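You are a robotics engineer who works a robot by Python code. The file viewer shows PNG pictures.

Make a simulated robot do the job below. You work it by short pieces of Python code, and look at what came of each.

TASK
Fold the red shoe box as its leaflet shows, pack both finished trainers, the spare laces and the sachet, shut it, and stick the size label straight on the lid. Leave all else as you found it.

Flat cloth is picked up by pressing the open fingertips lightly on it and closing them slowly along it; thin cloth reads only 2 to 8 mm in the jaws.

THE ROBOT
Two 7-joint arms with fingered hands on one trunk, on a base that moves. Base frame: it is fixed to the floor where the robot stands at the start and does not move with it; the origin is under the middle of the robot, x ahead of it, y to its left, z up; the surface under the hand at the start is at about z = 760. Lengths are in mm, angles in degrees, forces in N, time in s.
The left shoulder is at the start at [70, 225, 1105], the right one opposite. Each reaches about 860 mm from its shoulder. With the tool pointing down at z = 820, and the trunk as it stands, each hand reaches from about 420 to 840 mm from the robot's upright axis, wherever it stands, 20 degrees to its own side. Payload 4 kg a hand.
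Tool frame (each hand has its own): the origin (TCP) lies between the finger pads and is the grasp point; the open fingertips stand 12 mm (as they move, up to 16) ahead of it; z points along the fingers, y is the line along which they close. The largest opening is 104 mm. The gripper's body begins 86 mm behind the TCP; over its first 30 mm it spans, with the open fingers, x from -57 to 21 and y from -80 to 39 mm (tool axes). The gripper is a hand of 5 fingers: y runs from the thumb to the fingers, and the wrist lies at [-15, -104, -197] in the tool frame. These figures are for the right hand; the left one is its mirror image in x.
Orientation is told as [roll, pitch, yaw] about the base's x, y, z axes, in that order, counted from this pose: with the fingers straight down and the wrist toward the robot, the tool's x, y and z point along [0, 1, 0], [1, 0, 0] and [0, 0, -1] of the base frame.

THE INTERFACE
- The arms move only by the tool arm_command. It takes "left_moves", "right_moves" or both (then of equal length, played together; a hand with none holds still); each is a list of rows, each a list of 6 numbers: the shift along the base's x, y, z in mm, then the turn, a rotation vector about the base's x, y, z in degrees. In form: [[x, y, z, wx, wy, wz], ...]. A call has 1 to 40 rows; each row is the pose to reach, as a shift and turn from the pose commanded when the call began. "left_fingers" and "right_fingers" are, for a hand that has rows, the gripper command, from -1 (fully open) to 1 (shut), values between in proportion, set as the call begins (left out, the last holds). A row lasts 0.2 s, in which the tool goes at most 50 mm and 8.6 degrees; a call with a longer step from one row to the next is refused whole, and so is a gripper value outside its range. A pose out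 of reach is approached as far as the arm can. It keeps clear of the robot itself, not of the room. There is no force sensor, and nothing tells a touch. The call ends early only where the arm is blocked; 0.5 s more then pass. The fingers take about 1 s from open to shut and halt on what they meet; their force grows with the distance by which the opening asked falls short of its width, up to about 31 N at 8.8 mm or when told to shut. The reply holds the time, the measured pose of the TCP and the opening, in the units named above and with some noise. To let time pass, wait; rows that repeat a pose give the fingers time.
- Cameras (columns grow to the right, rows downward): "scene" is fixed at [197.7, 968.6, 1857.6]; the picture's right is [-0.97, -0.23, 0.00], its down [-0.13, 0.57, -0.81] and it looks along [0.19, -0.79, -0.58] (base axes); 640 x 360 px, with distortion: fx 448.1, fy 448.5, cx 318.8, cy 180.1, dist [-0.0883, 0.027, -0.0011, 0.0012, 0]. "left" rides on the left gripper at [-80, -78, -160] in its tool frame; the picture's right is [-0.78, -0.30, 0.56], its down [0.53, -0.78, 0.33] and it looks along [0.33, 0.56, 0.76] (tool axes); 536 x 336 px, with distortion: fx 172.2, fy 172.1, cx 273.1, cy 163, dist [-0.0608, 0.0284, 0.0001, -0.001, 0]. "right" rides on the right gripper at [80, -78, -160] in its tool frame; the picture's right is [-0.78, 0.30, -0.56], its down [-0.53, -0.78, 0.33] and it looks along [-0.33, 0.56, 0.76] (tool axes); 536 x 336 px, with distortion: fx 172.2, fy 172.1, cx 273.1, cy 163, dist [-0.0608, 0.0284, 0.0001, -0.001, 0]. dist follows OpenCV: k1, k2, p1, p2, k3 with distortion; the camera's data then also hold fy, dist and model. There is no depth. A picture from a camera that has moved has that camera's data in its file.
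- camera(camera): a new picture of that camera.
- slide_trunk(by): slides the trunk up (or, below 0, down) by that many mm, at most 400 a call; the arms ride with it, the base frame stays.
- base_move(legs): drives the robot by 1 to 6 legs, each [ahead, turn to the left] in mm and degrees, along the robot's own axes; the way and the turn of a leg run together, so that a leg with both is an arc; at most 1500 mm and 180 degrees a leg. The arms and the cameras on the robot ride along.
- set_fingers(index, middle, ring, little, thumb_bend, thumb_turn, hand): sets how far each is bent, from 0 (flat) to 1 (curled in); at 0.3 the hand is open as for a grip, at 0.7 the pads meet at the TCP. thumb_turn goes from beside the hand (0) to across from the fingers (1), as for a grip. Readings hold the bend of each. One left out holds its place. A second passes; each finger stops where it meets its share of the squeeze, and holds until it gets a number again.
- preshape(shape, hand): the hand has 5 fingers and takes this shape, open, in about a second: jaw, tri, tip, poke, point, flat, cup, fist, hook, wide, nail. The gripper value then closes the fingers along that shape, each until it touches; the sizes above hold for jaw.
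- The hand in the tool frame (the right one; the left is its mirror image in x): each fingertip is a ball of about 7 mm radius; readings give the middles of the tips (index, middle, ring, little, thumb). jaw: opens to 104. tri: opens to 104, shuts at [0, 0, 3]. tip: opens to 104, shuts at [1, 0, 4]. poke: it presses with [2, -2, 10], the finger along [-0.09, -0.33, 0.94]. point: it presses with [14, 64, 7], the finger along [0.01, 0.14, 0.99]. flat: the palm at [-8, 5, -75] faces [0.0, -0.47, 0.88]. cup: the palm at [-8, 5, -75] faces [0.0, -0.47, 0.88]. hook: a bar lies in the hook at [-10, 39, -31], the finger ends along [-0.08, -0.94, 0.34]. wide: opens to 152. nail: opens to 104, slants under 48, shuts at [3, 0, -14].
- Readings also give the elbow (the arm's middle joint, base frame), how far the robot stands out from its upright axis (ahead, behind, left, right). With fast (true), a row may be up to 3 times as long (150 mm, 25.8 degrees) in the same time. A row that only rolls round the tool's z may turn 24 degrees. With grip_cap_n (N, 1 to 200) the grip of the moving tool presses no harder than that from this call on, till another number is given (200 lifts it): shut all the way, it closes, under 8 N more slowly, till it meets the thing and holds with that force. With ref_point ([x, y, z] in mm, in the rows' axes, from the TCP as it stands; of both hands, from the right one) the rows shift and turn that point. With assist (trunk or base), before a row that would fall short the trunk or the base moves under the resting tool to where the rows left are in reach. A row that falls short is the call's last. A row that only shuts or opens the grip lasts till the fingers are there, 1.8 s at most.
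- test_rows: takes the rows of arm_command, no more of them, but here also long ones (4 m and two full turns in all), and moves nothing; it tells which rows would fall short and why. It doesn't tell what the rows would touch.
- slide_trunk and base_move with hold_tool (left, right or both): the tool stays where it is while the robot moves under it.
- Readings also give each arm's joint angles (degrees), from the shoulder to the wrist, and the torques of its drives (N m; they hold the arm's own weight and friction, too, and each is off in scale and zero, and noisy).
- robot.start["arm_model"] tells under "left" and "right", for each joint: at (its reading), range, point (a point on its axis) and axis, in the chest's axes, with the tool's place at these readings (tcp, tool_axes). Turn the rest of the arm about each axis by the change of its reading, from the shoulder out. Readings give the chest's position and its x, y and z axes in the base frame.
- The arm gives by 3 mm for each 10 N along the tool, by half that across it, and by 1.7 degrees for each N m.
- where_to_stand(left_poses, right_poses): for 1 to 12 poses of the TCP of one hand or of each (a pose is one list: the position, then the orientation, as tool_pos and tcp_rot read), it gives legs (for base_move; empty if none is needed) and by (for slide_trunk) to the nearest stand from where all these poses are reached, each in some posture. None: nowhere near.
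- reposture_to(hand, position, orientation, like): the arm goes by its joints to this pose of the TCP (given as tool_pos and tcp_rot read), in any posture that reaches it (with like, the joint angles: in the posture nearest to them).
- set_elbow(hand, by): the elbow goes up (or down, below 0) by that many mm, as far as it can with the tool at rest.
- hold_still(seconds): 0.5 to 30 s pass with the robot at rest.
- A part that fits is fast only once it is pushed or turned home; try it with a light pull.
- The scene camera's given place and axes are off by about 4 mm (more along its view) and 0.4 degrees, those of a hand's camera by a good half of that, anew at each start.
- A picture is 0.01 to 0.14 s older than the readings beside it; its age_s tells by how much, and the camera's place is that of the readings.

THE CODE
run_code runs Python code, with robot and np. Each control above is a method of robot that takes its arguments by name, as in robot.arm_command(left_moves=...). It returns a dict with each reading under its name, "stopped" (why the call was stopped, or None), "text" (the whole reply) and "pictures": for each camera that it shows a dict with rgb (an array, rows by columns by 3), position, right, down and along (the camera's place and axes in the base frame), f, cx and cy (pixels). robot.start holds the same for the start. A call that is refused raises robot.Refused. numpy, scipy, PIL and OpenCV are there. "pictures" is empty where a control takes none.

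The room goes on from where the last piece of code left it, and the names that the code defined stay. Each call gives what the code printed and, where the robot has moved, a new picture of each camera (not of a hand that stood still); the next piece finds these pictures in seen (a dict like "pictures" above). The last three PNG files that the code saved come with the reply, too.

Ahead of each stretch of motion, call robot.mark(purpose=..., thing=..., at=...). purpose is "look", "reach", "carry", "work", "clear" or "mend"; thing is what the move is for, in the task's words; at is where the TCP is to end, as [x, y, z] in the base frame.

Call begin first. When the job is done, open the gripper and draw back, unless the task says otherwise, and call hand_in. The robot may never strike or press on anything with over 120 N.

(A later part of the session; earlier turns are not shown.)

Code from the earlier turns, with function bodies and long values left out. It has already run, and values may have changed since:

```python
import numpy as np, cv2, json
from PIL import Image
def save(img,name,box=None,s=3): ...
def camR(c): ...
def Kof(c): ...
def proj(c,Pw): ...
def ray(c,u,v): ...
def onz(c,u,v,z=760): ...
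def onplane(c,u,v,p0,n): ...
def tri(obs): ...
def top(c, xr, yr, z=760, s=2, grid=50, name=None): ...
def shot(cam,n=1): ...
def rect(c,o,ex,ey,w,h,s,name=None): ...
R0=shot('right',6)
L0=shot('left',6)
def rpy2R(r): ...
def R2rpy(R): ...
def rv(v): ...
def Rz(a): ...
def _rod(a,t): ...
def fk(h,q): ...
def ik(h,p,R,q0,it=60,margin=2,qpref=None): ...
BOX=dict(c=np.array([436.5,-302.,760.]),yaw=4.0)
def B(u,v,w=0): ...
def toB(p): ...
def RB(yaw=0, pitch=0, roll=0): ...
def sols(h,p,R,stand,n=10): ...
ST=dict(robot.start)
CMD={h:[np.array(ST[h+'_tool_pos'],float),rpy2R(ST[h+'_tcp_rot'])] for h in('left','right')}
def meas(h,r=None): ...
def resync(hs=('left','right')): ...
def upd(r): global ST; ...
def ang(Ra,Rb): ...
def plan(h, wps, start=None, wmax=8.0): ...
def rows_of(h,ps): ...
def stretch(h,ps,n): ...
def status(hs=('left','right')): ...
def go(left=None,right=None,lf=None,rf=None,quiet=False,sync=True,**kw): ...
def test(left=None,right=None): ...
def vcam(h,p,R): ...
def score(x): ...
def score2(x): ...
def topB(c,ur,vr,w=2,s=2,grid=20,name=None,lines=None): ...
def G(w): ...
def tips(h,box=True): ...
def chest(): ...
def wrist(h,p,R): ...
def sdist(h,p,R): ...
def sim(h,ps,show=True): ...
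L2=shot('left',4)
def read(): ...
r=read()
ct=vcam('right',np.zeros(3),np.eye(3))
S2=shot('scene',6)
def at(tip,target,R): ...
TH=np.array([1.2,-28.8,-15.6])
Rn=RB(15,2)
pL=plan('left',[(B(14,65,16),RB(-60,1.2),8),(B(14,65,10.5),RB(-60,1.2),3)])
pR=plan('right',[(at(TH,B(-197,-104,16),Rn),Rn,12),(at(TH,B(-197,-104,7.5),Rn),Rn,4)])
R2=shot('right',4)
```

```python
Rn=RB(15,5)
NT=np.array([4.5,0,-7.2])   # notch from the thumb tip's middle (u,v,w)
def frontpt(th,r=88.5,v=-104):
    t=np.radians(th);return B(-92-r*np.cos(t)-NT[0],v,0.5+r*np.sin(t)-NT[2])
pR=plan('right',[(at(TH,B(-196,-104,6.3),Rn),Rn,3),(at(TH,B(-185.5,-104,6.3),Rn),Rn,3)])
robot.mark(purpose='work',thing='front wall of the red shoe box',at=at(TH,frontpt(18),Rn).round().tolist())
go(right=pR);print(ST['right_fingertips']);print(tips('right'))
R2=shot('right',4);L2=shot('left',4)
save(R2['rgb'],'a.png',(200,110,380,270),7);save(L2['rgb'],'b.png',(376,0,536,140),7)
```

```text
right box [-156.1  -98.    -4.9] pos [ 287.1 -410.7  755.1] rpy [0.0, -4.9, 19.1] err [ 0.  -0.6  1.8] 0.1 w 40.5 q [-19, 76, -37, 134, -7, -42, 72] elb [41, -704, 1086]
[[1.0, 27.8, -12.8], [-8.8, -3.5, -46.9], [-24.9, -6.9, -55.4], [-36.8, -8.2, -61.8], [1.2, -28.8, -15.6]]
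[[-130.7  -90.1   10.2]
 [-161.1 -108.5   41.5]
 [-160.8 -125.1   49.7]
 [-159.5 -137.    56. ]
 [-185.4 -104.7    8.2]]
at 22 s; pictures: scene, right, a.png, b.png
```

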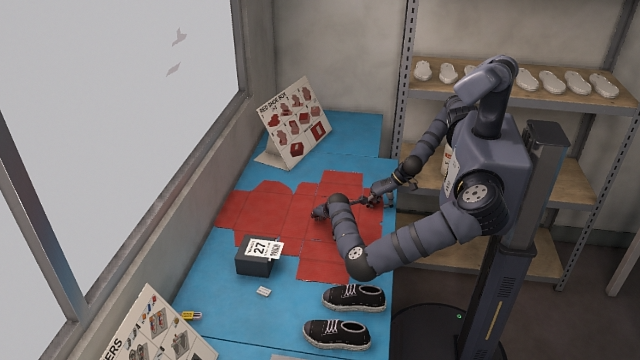

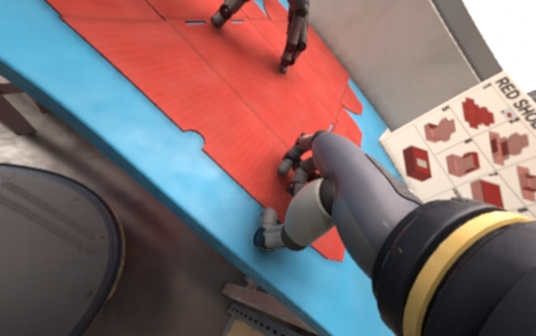

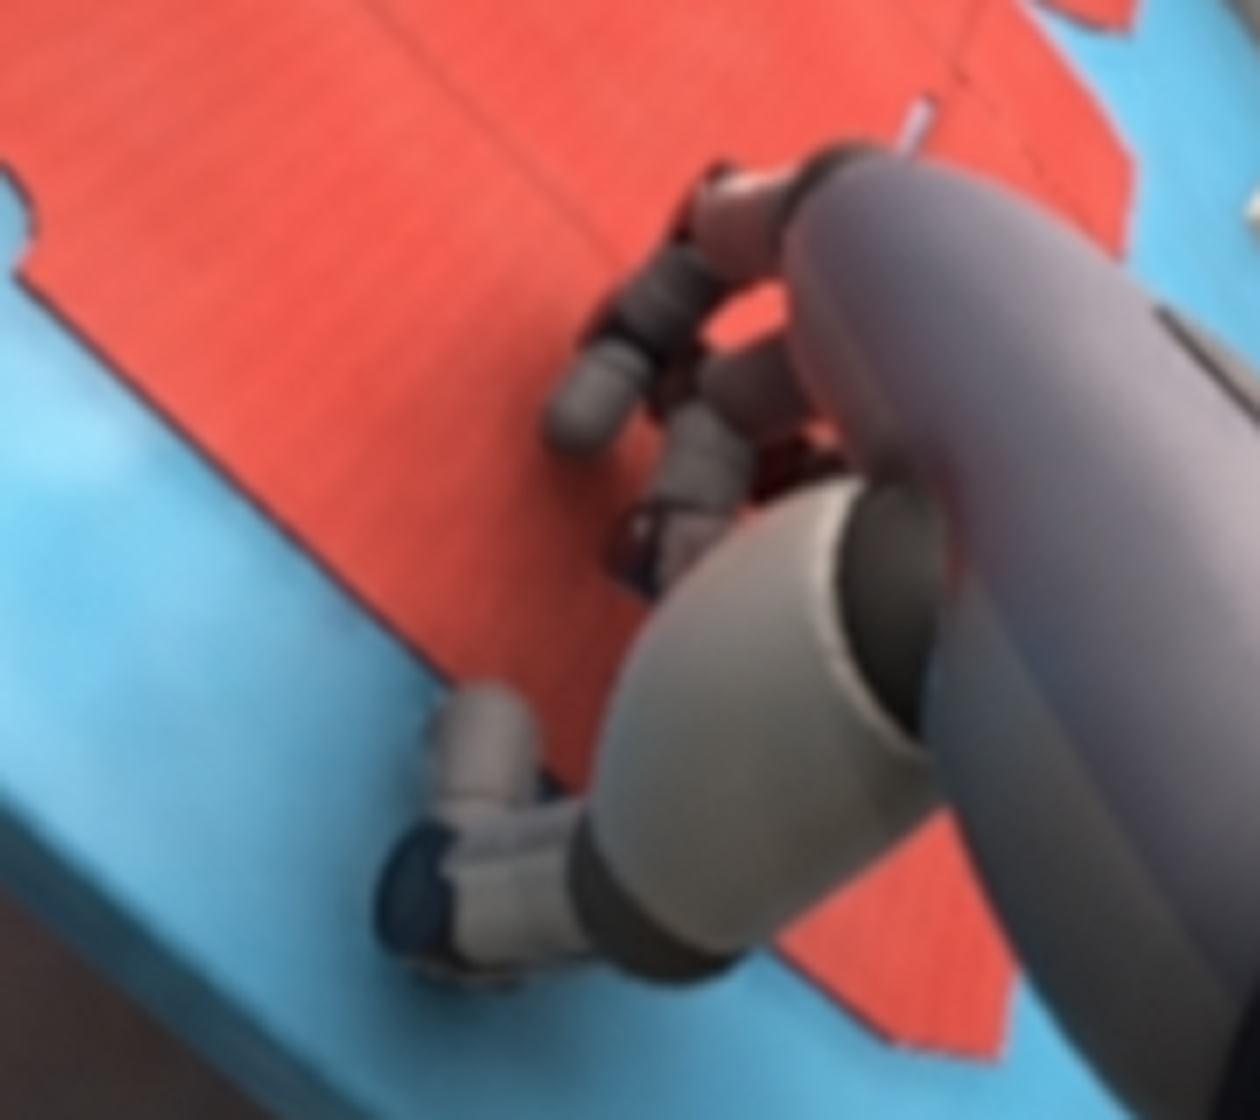

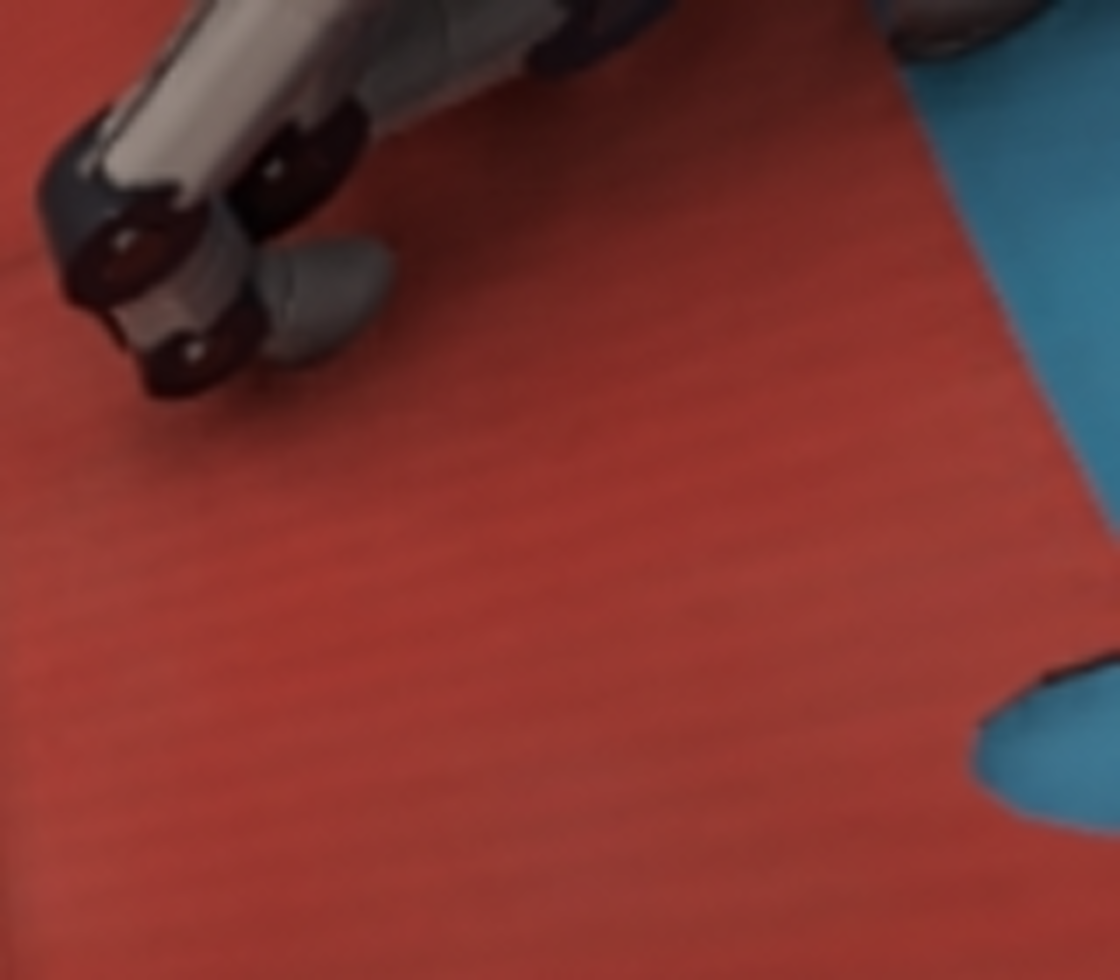

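```python
ANG=dict(F=0,K=0,FL=0,FR=0,KL=0,KR=0,L=0,R=0,L1=0,L2=0,R1=0,R2=0,lid=0,DL=0,DR=0,T=0)
TW=1.4
def hinge(p,ax,a):
    Rr=rv(np.array(ax,float)*a);p=np.array([p[0],p[1],TW]);M=np.eye(4);M[:3,:3]=Rr;M[:3,3]=p-Rr@p;return M
def panels(A=None):
    A={**ANG,**(A or {})};o={};I=np.eye(4)
    o['base']=(I,[(-92,-133),(-92,133),(92,133),(92,-133)])
    for s in(1,-1):
        for t in(1,-1): o['slot%d%d'%(s,t)]=(I,[(30*t,124*s),(67*t,124*s),(67*t,130*s),(30*t,130*s)])
    MF=hinge((-92,0),(0,1,0),A['F']);MK=hinge((92,0),(0,-1,0),A['K'])
    o['F']=(MF,[(-92,-130.5),(-183,-130.5),(-183,-11),(-172,0),(-183,11),(-183,130.5),(-92,130.5)]);o['K']=(MK,[(92,-130.5),(183,-130.5),(183,130.5),(92,130.5)])
    Ml=MK@hinge((183,0),(0,-1,0),A['lid']);o['lid']=(Ml,[(183,-122),(362,-122),(362,122),(183,122)])
    o['T']=(Ml@hinge((362,0),(0,-1,0),A['T']),[(362,-118),(430,-116),(445,-106),(445,106),(430,116),(362,118)])
    for s,n in((1,'L'),(-1,'R')):
        ear=[(95,130.5),(180,130.5),(177,192),(165,218),(97,218)]
        o['F'+n]=(MF@hinge((0,130.5*s),(s,0,0),A['F'+n]),[(-a,b*s) for a,b in ear]);o['K'+n]=(MK@hinge((0,130.5*s),(s,0,0),A['K'+n]),[(a,b*s) for a,b in ear])
        M=hinge((0,133*s),(s,0,0),A[n]);o[n]=(M,[(-92,133*s),(-92,225*s),(92,225*s),(92,133*s)])
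        M=M@hinge((0,225*s),(s,0,0),A[n+'1'])@hinge((0,231*s),(s,0,0),A[n+'2']);o[n+'2']=(M,[(-89,231*s),(-86,322*s),(86,322*s),(89,231*s)])
        o['D'+n]=(Ml@hinge((0,122*s),(s,0,0),A['D'+n]),[(185,122*s),(190,143*s),(200,160*s),(225,183*s),(260,204*s),(328,204*s),(358,122*s)])
    return o
def mpt(name,u,v,A=None,bx=None,w=2.7):
    bx=bx or BOX;M=panels(A)[name][0];return bx['c']+Rz(bx['yaw'])@(M@np.array([u,v,w,1]))[:3]
def overlay(c,name,A=None,bx=None,s=3,box=None,only=None,pts=None,gain=1.0):
    bx=bx or BOX;im=cv2.resize(np.clip(c['rgb']*gain,0,255).astype(np.uint8),None,fx=s,fy=s,interpolation=cv2.INTER_CUBIC);ov=im.copy()
    for n,(M,pl) in panels(A).items():
        if only and not any(n==k or (k=='base' and n.startswith('slot')) for k in only): continue
        q=np.array([[a,b,2.7,1] for a,b in pl+pl[:1]])@M.T
        q=np.concatenate([np.linspace(q[i,:3],q[i+1,:3],12) for i in range(len(q)-1)])
        uv=proj(c,bx['c']+q@Rz(bx['yaw']).T);uv=(uv+.5)*s-.5
        for a,b in zip(uv[:-1],uv[1:]):
            if np.isfinite(a).all() and np.isfinite(b).all() and np.abs(np.r_[a,b]).max()<5000: cv2.line(ov,tuple((a*8).astype(int)),tuple((b*8).astype(int)),(0,255,0),1,cv2.LINE_AA,3)
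    for p in (pts if pts is not None else []):
        a=(proj(c,p)+.5)*s-.5
        if np.isfinite(a).all(): cv2.circle(ov,tuple(a.astype(int)),4,(255,255,0),1)
    im=cv2.addWeighted(im,.4,ov,.6,0)
    if box: im=im[box[1]*s:box[3]*s,box[0]*s:box[2]*s]
    Image.fromarray(im).save(name)
overlay(L2,'a.png');overlay(R2,'b.png')
topB(L2,(-200,200),(-340,200),w=2.7,s=2.8,name='c.png');
```

```text
at 22 s; pictures: a.png, b.png, c.png
```

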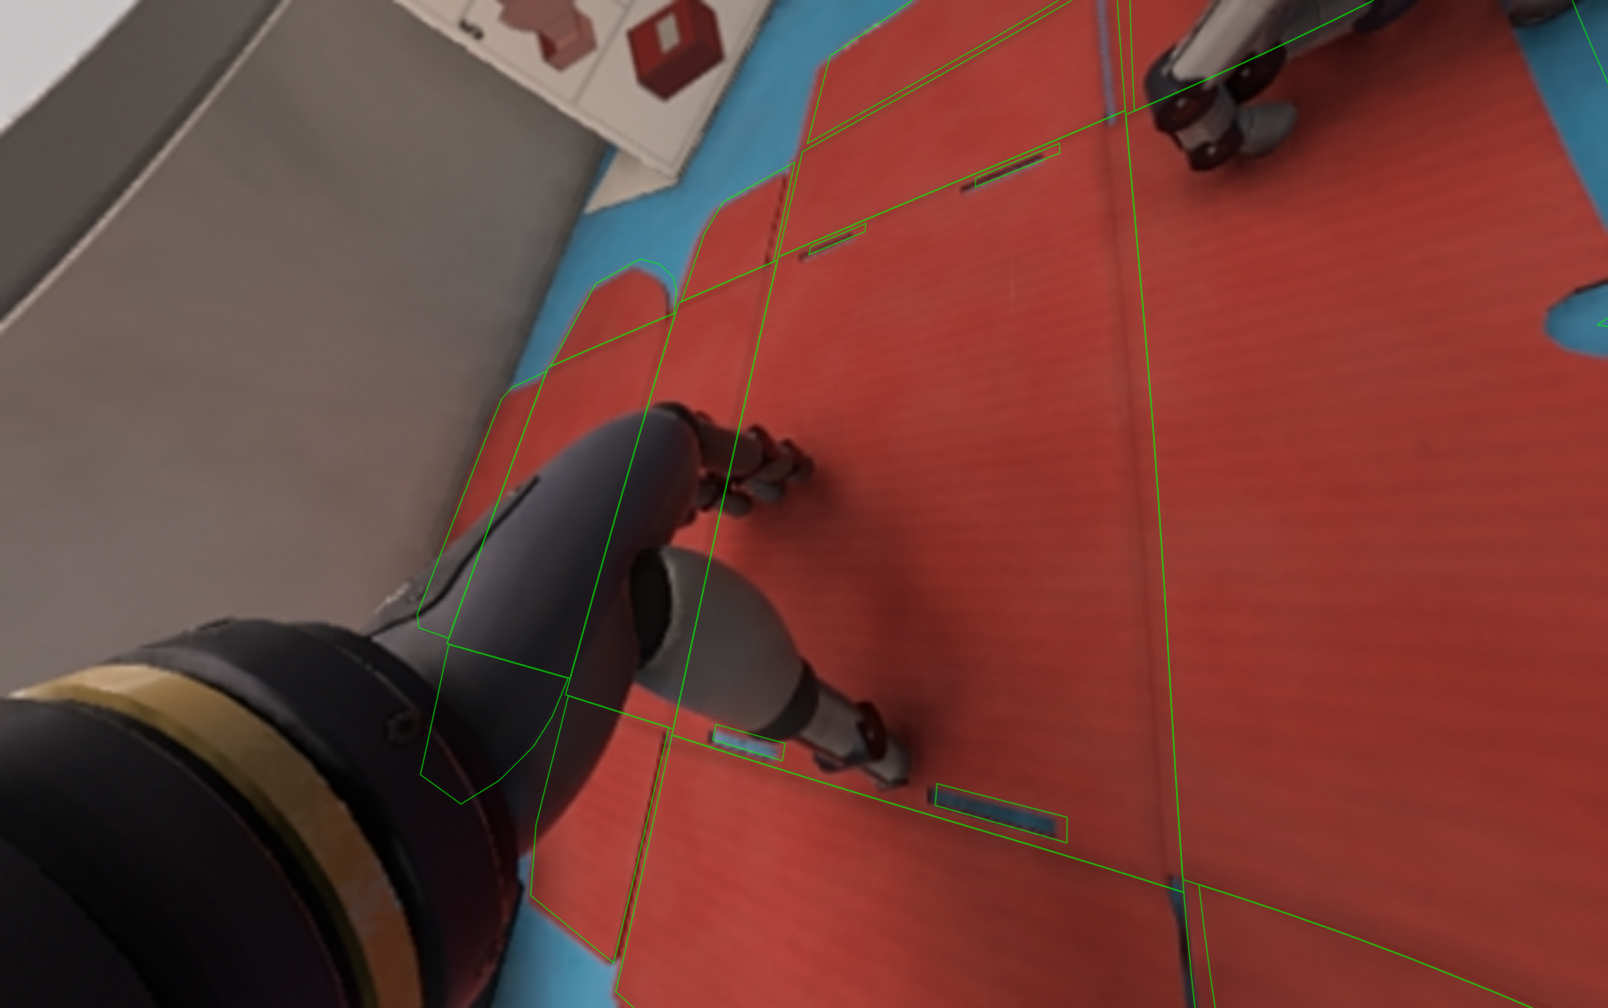

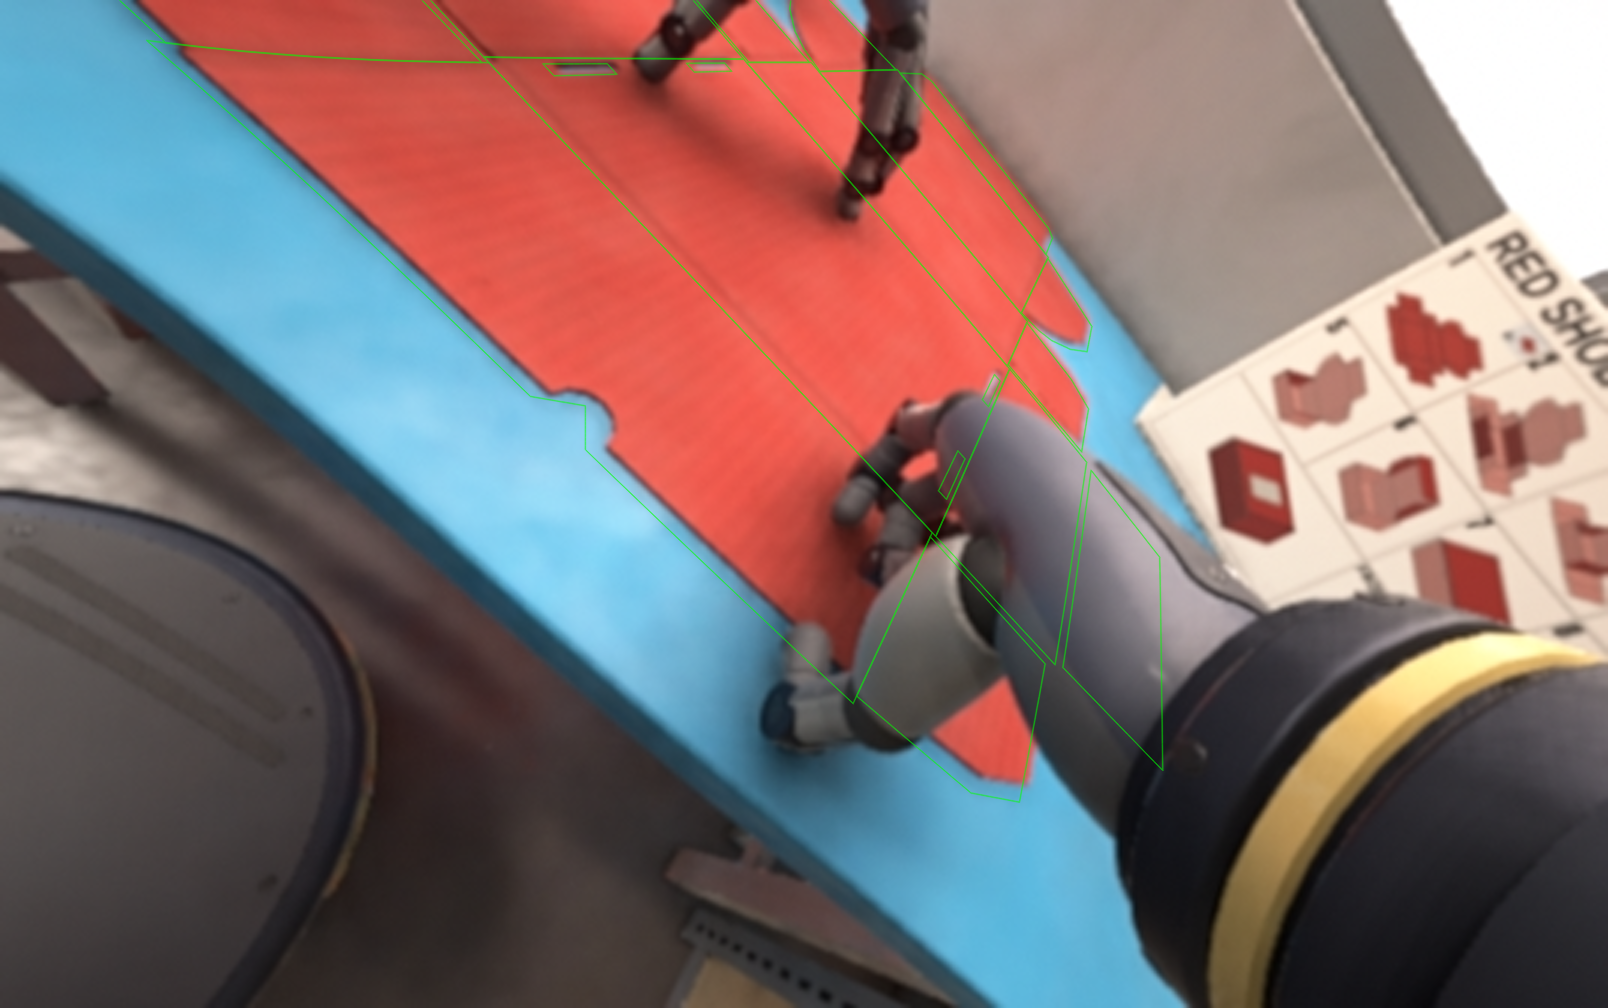

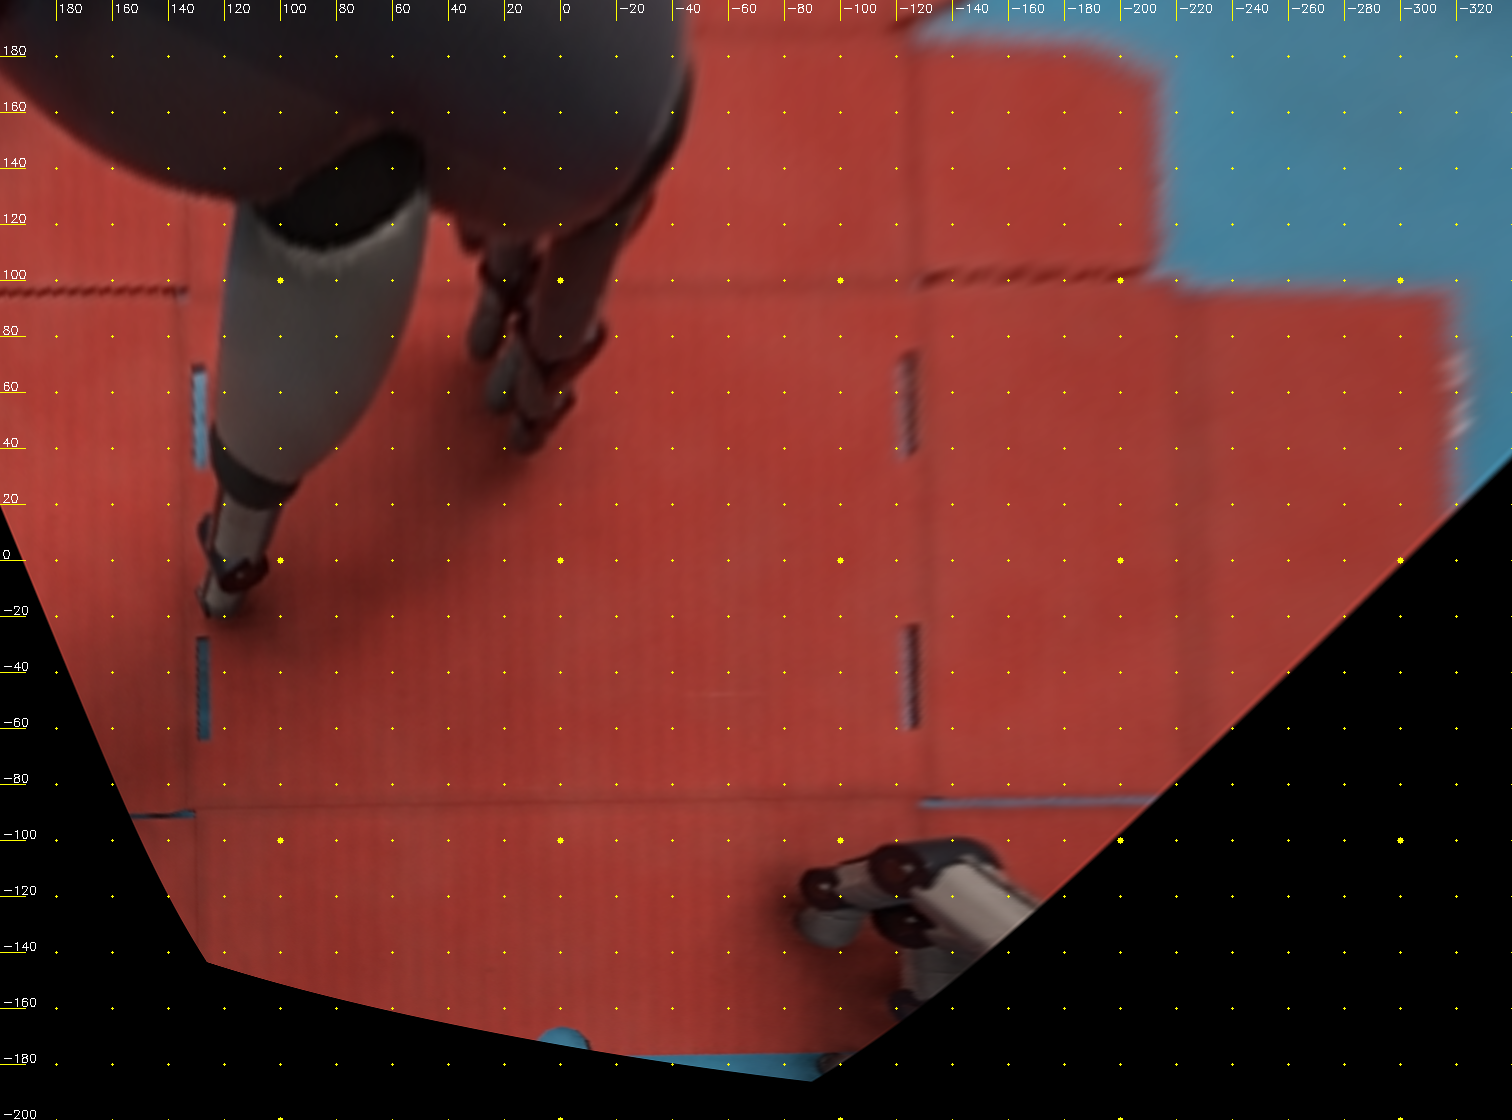

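```python
BOX['c']=B(4.7,0,0);BOX['yaw']+=0.9
Rn=RB(13,7.5)
pL=plan('left',[(CMD['left'][0]+[0,0,-3.5],None,2)]);pL+=pL[-1:]*3
pR=plan('right',[(at(TH,B(-192.5,-102,5.5),Rn),Rn,1.5),(at(TH,B(-186,-102,5.5),Rn),Rn,2)])
robot.mark(purpose='work',thing='front wall of the red shoe box',at=pR[-1][0].round().tolist())
go(pL,pR,sync=False);print(ST['right_fingertips'],ST['left_fingertips']);print(tips('right'),tips('left'));print(ST['left_joint torques'],ST['right_joint torques'])
R2=shot('right',4);L2=shot('left',4)
overlay(R2,'a.png',s=7,box=(170,110,380,270));overlay(L2,'b.png',s=5,box=(256,0,536,200))
```

```text
left box [10.7 63.9 12.7] pos [ 445.9 -237.1  772.7] rpy [0.2, -1.7, -55.6] err [ 0.4 -0.9  5.7] 0.7 w 97.4 q [58, 14, -86, 87, 47, -47, 19] elb [273, 149, 1008]
right box [-157.5  -96.5   -3.7] pos [ 292.  -411.3  756.3] rpy [0.0, -6.8, 17.6] err [-1.6 -0.2  2.5] 0.8 w 40.7 q [-20, 75, -35, 133, -10, -42, 74] elb [39, -701, 1080]
[[0.7, 27.3, -13.2], [-8.8, -3.5, -46.9], [-24.9, -6.9, -55.4], [-36.8, -8.2, -61.8], [2.1, -29.0, -15.7]] [[-6.1, 57.6, 4.1], [11.2, 60.0, 4.4], [27.9, 59.9, -0.6], [43.0, 57.0, -19.8], [-0.1, -60.2, 0.5]]
[[-132.7  -90.2   12.6]
 [-164.4 -107.1   42.5]
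 [-165.1 -123.7   50.5]
 [-164.5 -135.8   56.7]
 [-187.9 -101.2    8.5]] [[ 33.8  10.7  10.3]
 [ 50.1  17.1  10.1]
 [ 64.5  25.6  15.2]
 [ 75.8  36.   34.3]
 [-19.  116.2  10.4]]
[12.09, -1.95, 4.74, 2.83, 0.14, 0.47, 0.01] [3.14, 7.44, 5.52, 1.47, -0.56, 0.0, -0.07]
at 25 s; pictures: scene, right, left, a.png, b.png
```

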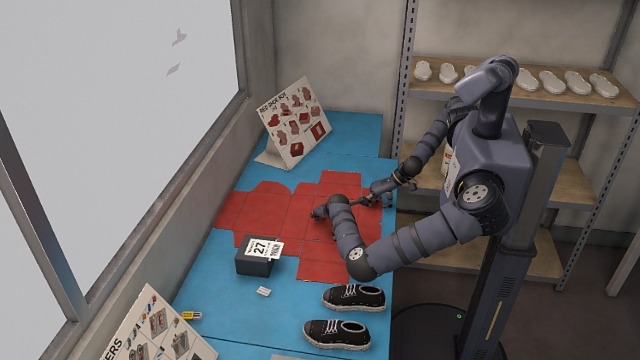

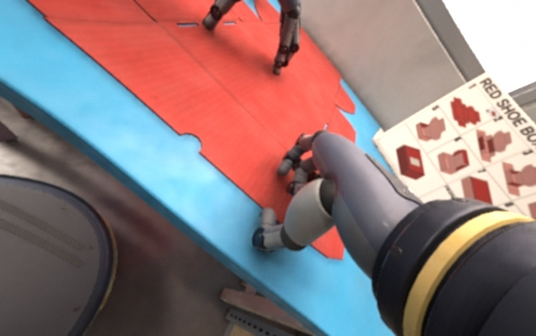

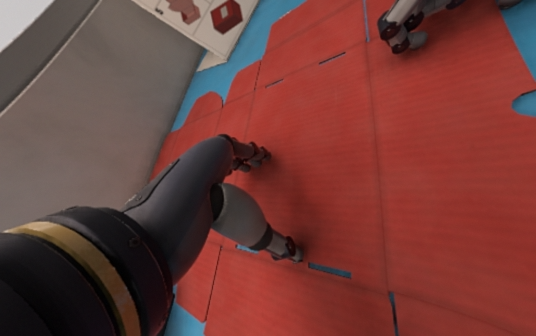

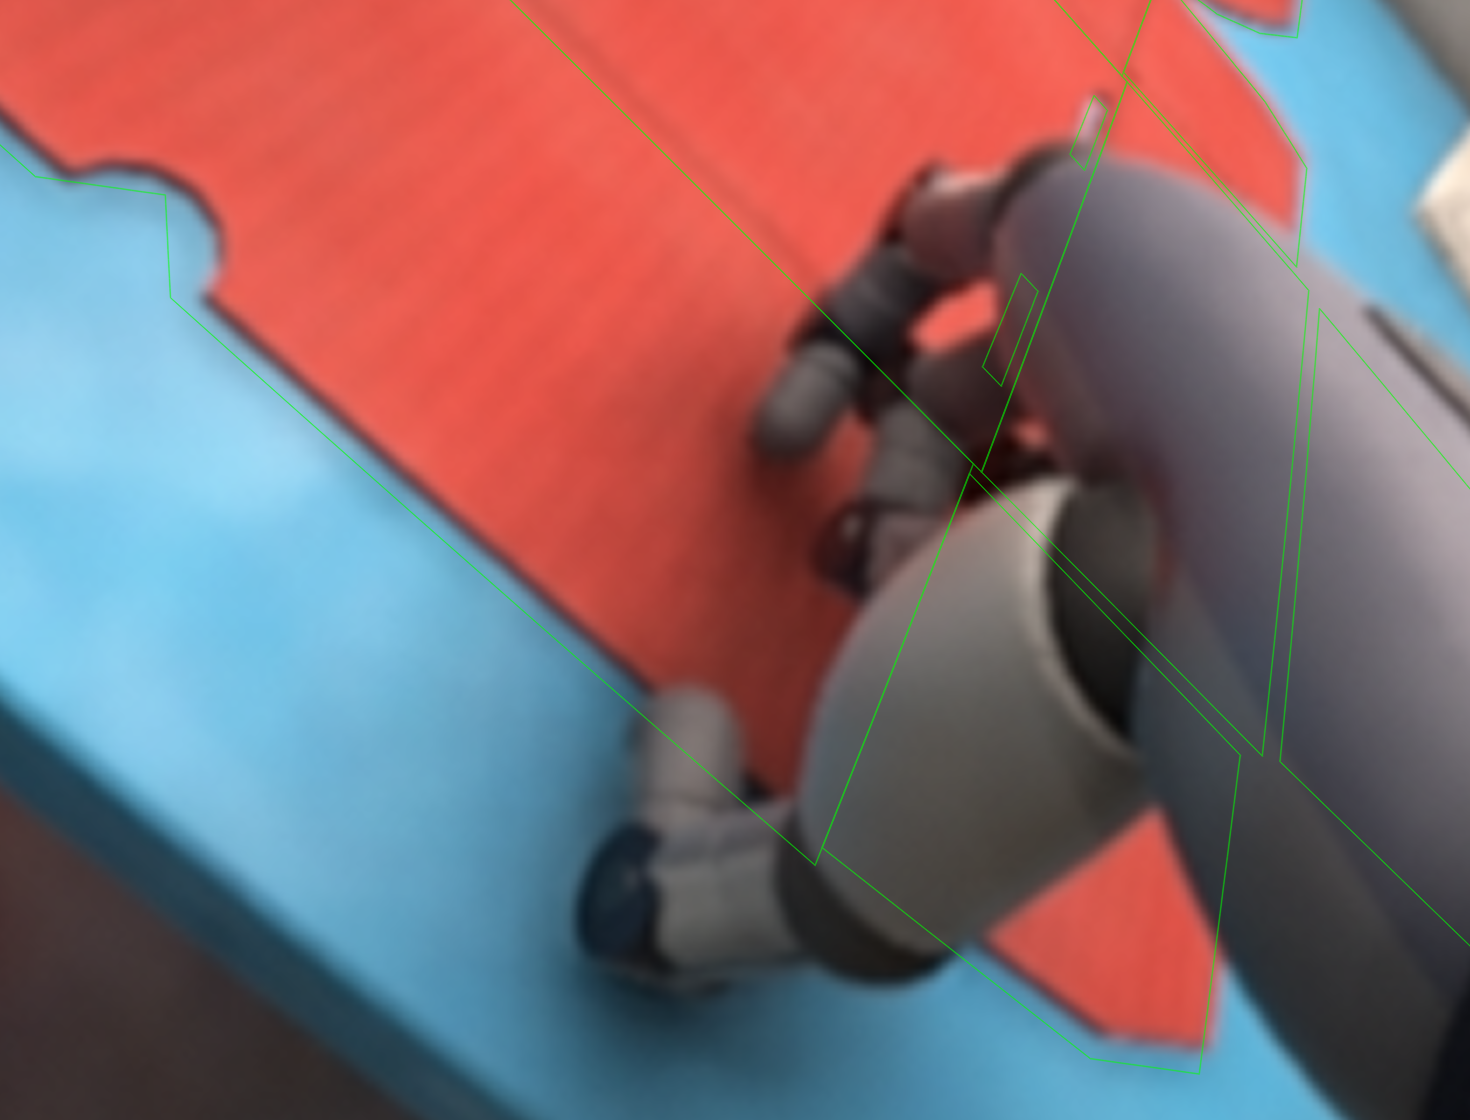

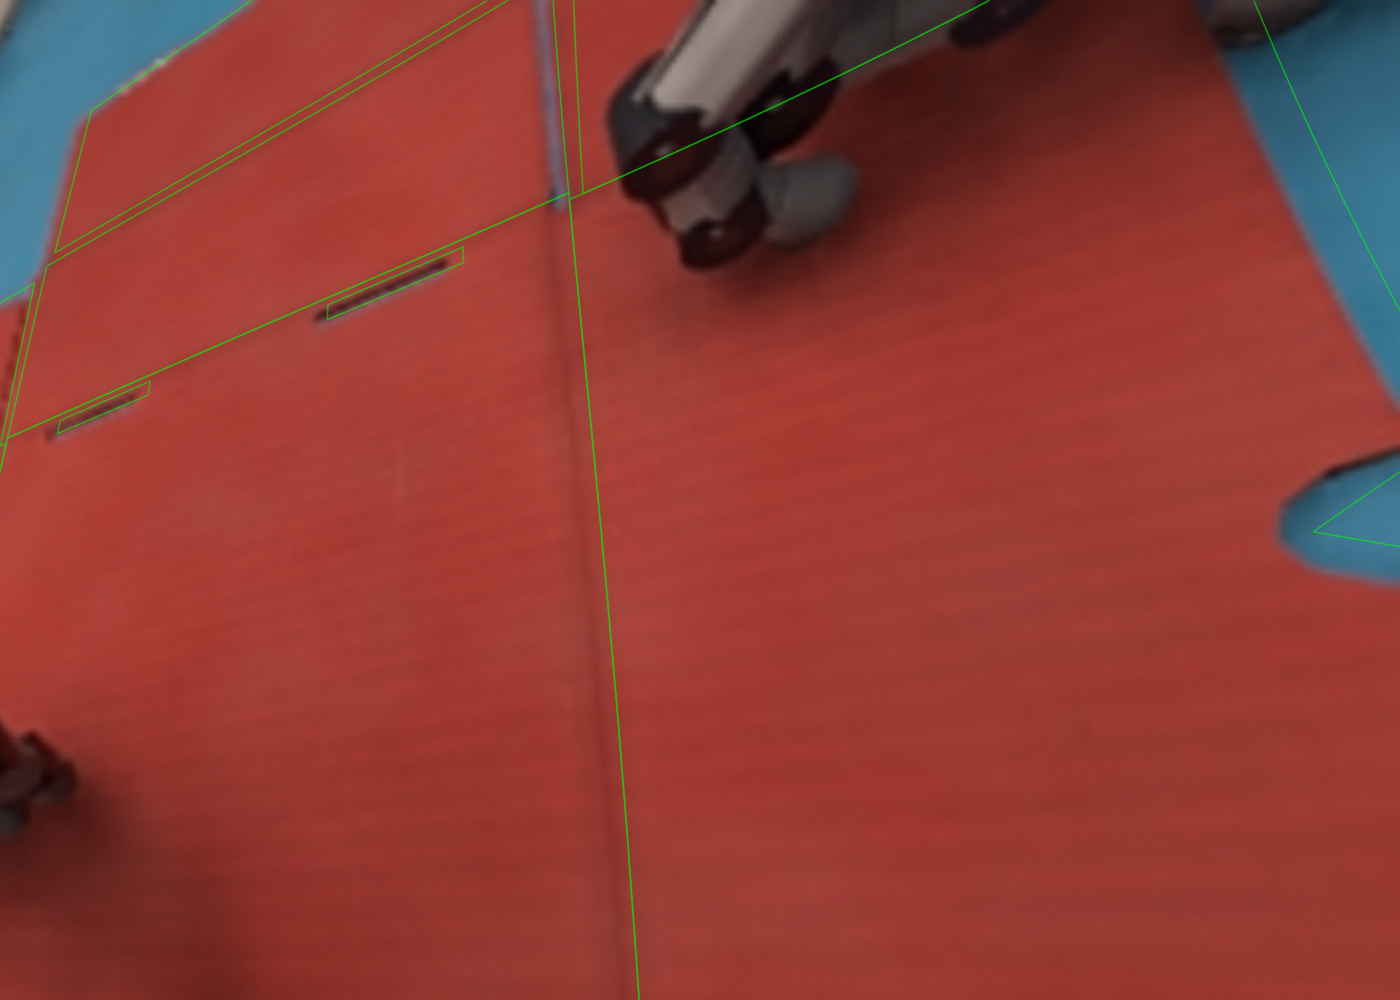

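```python
BOX['c']=B(3.5,0,0)
NT=np.array([8.4,0,-7.0])
def frontpt(th,r=88.7,v=-101.5):
    t=np.radians(th);return B(-92-r*np.cos(t)-NT[0],v,1.4+r*np.sin(t)-NT[2])
Rn=CMD['right'][1]
pR=[(at(TH,frontpt(a),Rn),Rn) for a in(0,2,5,9,14,20,25)]
robot.mark(purpose='work',thing='front wall of the red shoe box',at=pR[-1][0].round().tolist())
go(right=pR);print(ST['right_fingertips']);print(tips('right'))
R2=shot('right',2);L2=shot('left',2)
overlay(R2,'a.png',dict(F=25),s=3);overlay(L2,'b.png',dict(F=25),s=3)
```

```text
right box [-150.1  -94.5   32.5] pos [ 302.7 -408.4  792.5] rpy [0.1, -7.3, 17.9] err [ 0.6  1.3 -1.7] 0.2 w 38.5 q [-18, 80, -33, 138, -5, -44, 74] elb [50, -708, 1106]
[[0.7, 27.3, -13.2], [-8.8, -3.5, -46.9], [-24.9, -6.9, -55.4], [-36.8, -8.2, -61.8], [1.7, -28.3, -15.3]]
[[-125.5  -88.1   49.1]
 [-157.3 -105.3   78.6]
 [-158.  -122.    86.5]
 [-157.4 -134.1   92.7]
 [-179.7  -99.6   44.1]]
at 28 s; pictures: scene, right, left, a.png, b.png
```

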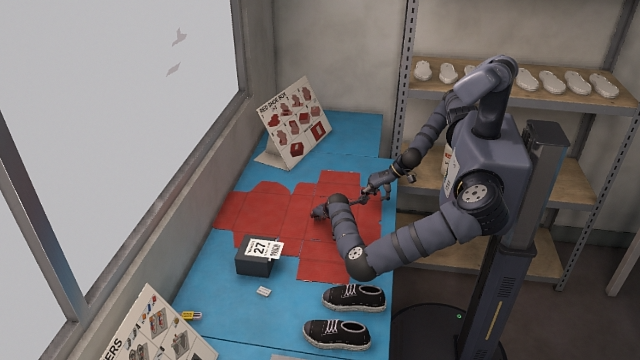

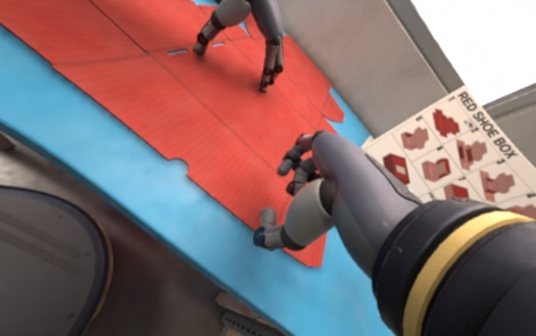

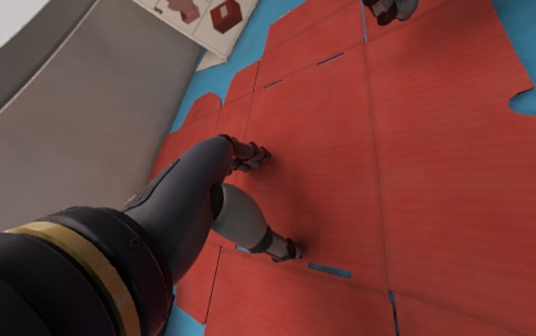

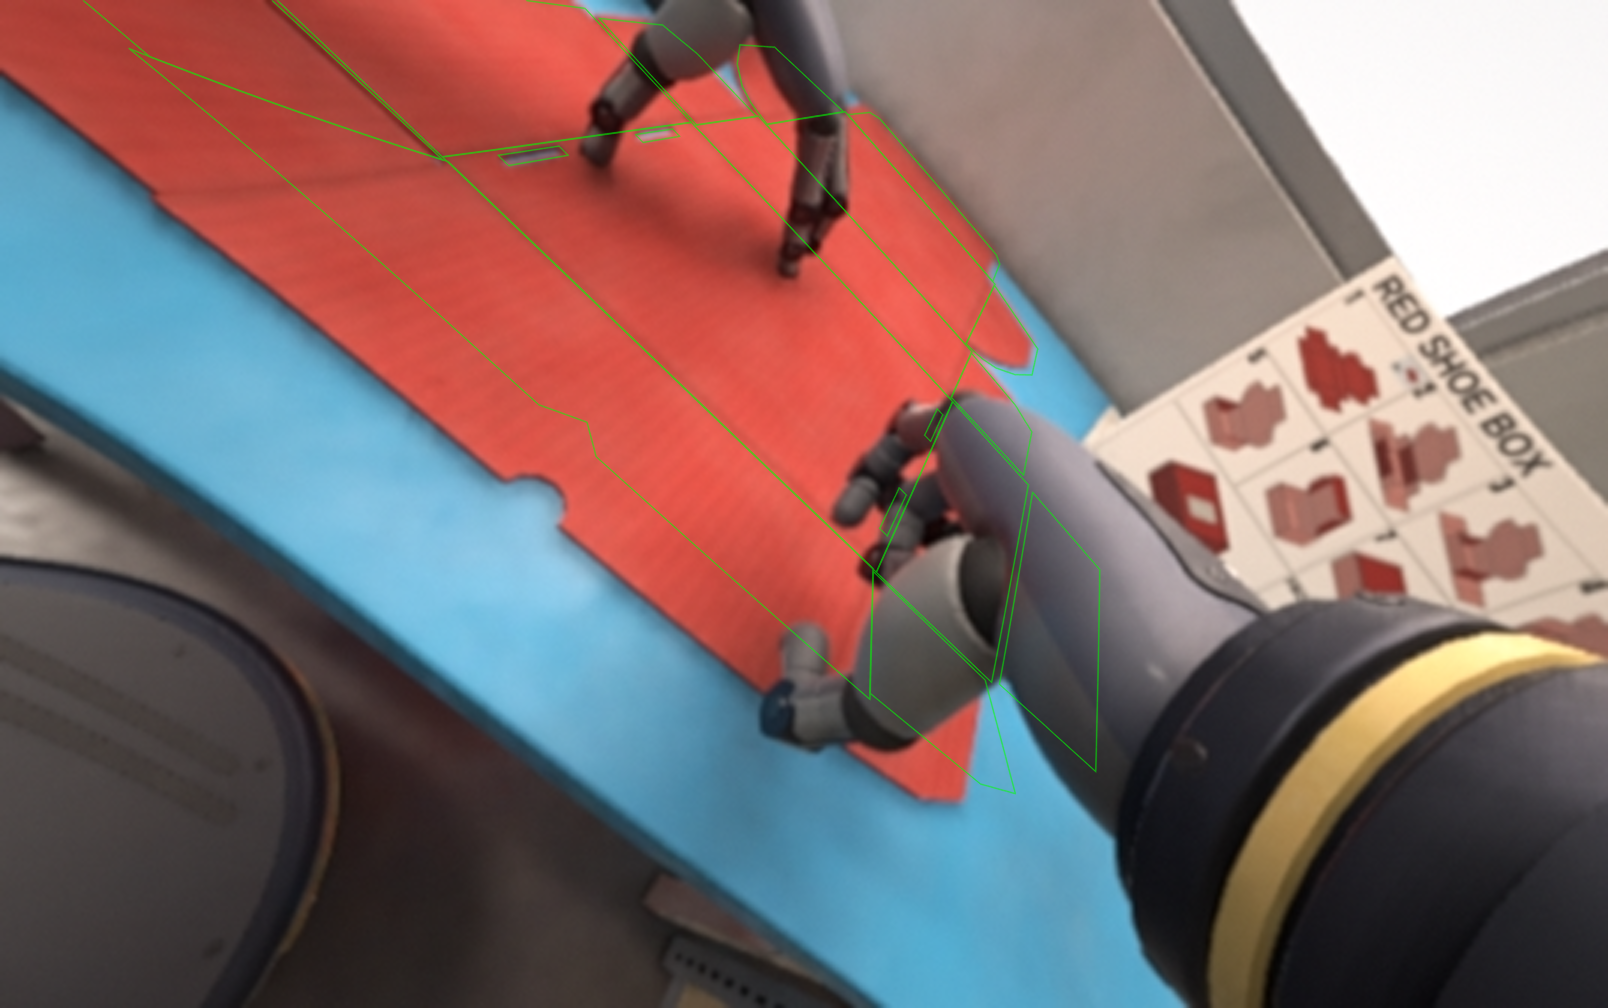

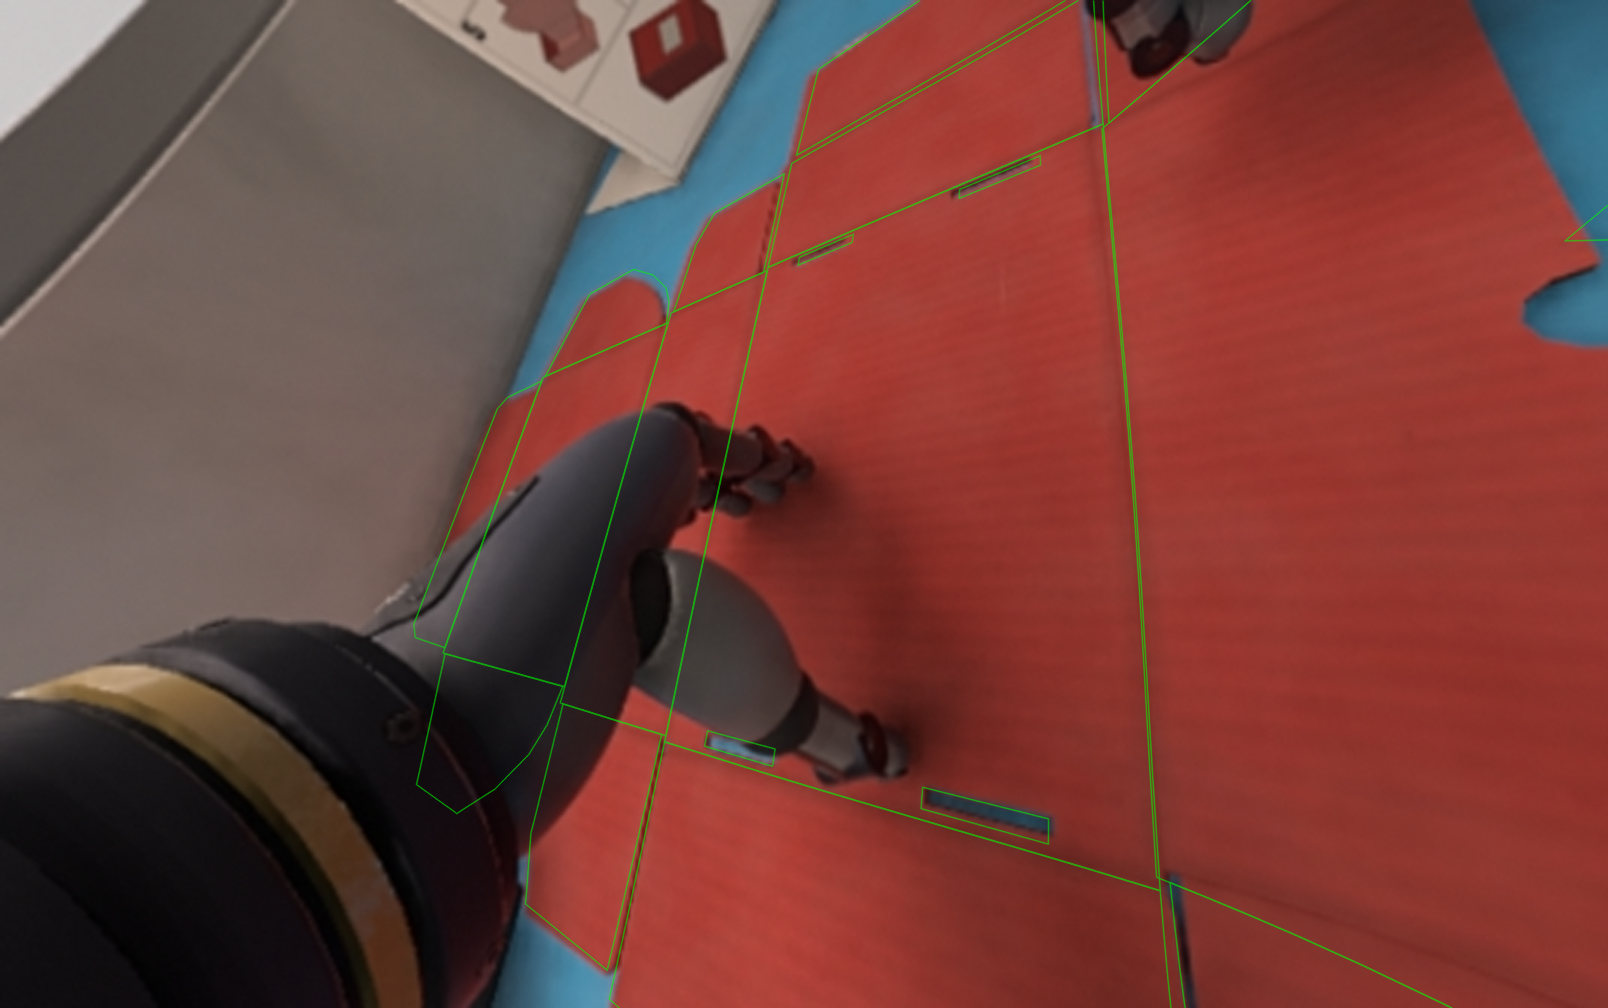

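```python
def zoom(c,box,s,gam=1.0):
    x0,y0,x1,y1=box;im=c['rgb'][y0:y1,x0:x1].astype(float);im=255*(im/255)**gam
    return cv2.resize(im.astype(np.uint8),None,fx=s,fy=s,interpolation=cv2.INTER_LANCZOS4)
R3=shot('right',10);L3=shot('left',10)
row1=np.hstack([zoom(L0,(268,222,312,270),12,.7),zoom(R0,(234,220,278,268),12,.7),zoom(L3,(268,222,312,270),12,.6)])
row2=np.hstack([zoom(R3,(246,204,290,252),12,.7),zoom(R3,(184,16,228,64),12,.6),zoom(R3,(244,52,288,100),12,.6)])
Image.fromarray(np.vstack([row1,row2])).save('a.png')
overlay(R3,'b.png',s=5,box=(0,0,320,280),only=['base','F','FL','FR'])
```

```text
at 34 s; pictures: a.png, b.png
```

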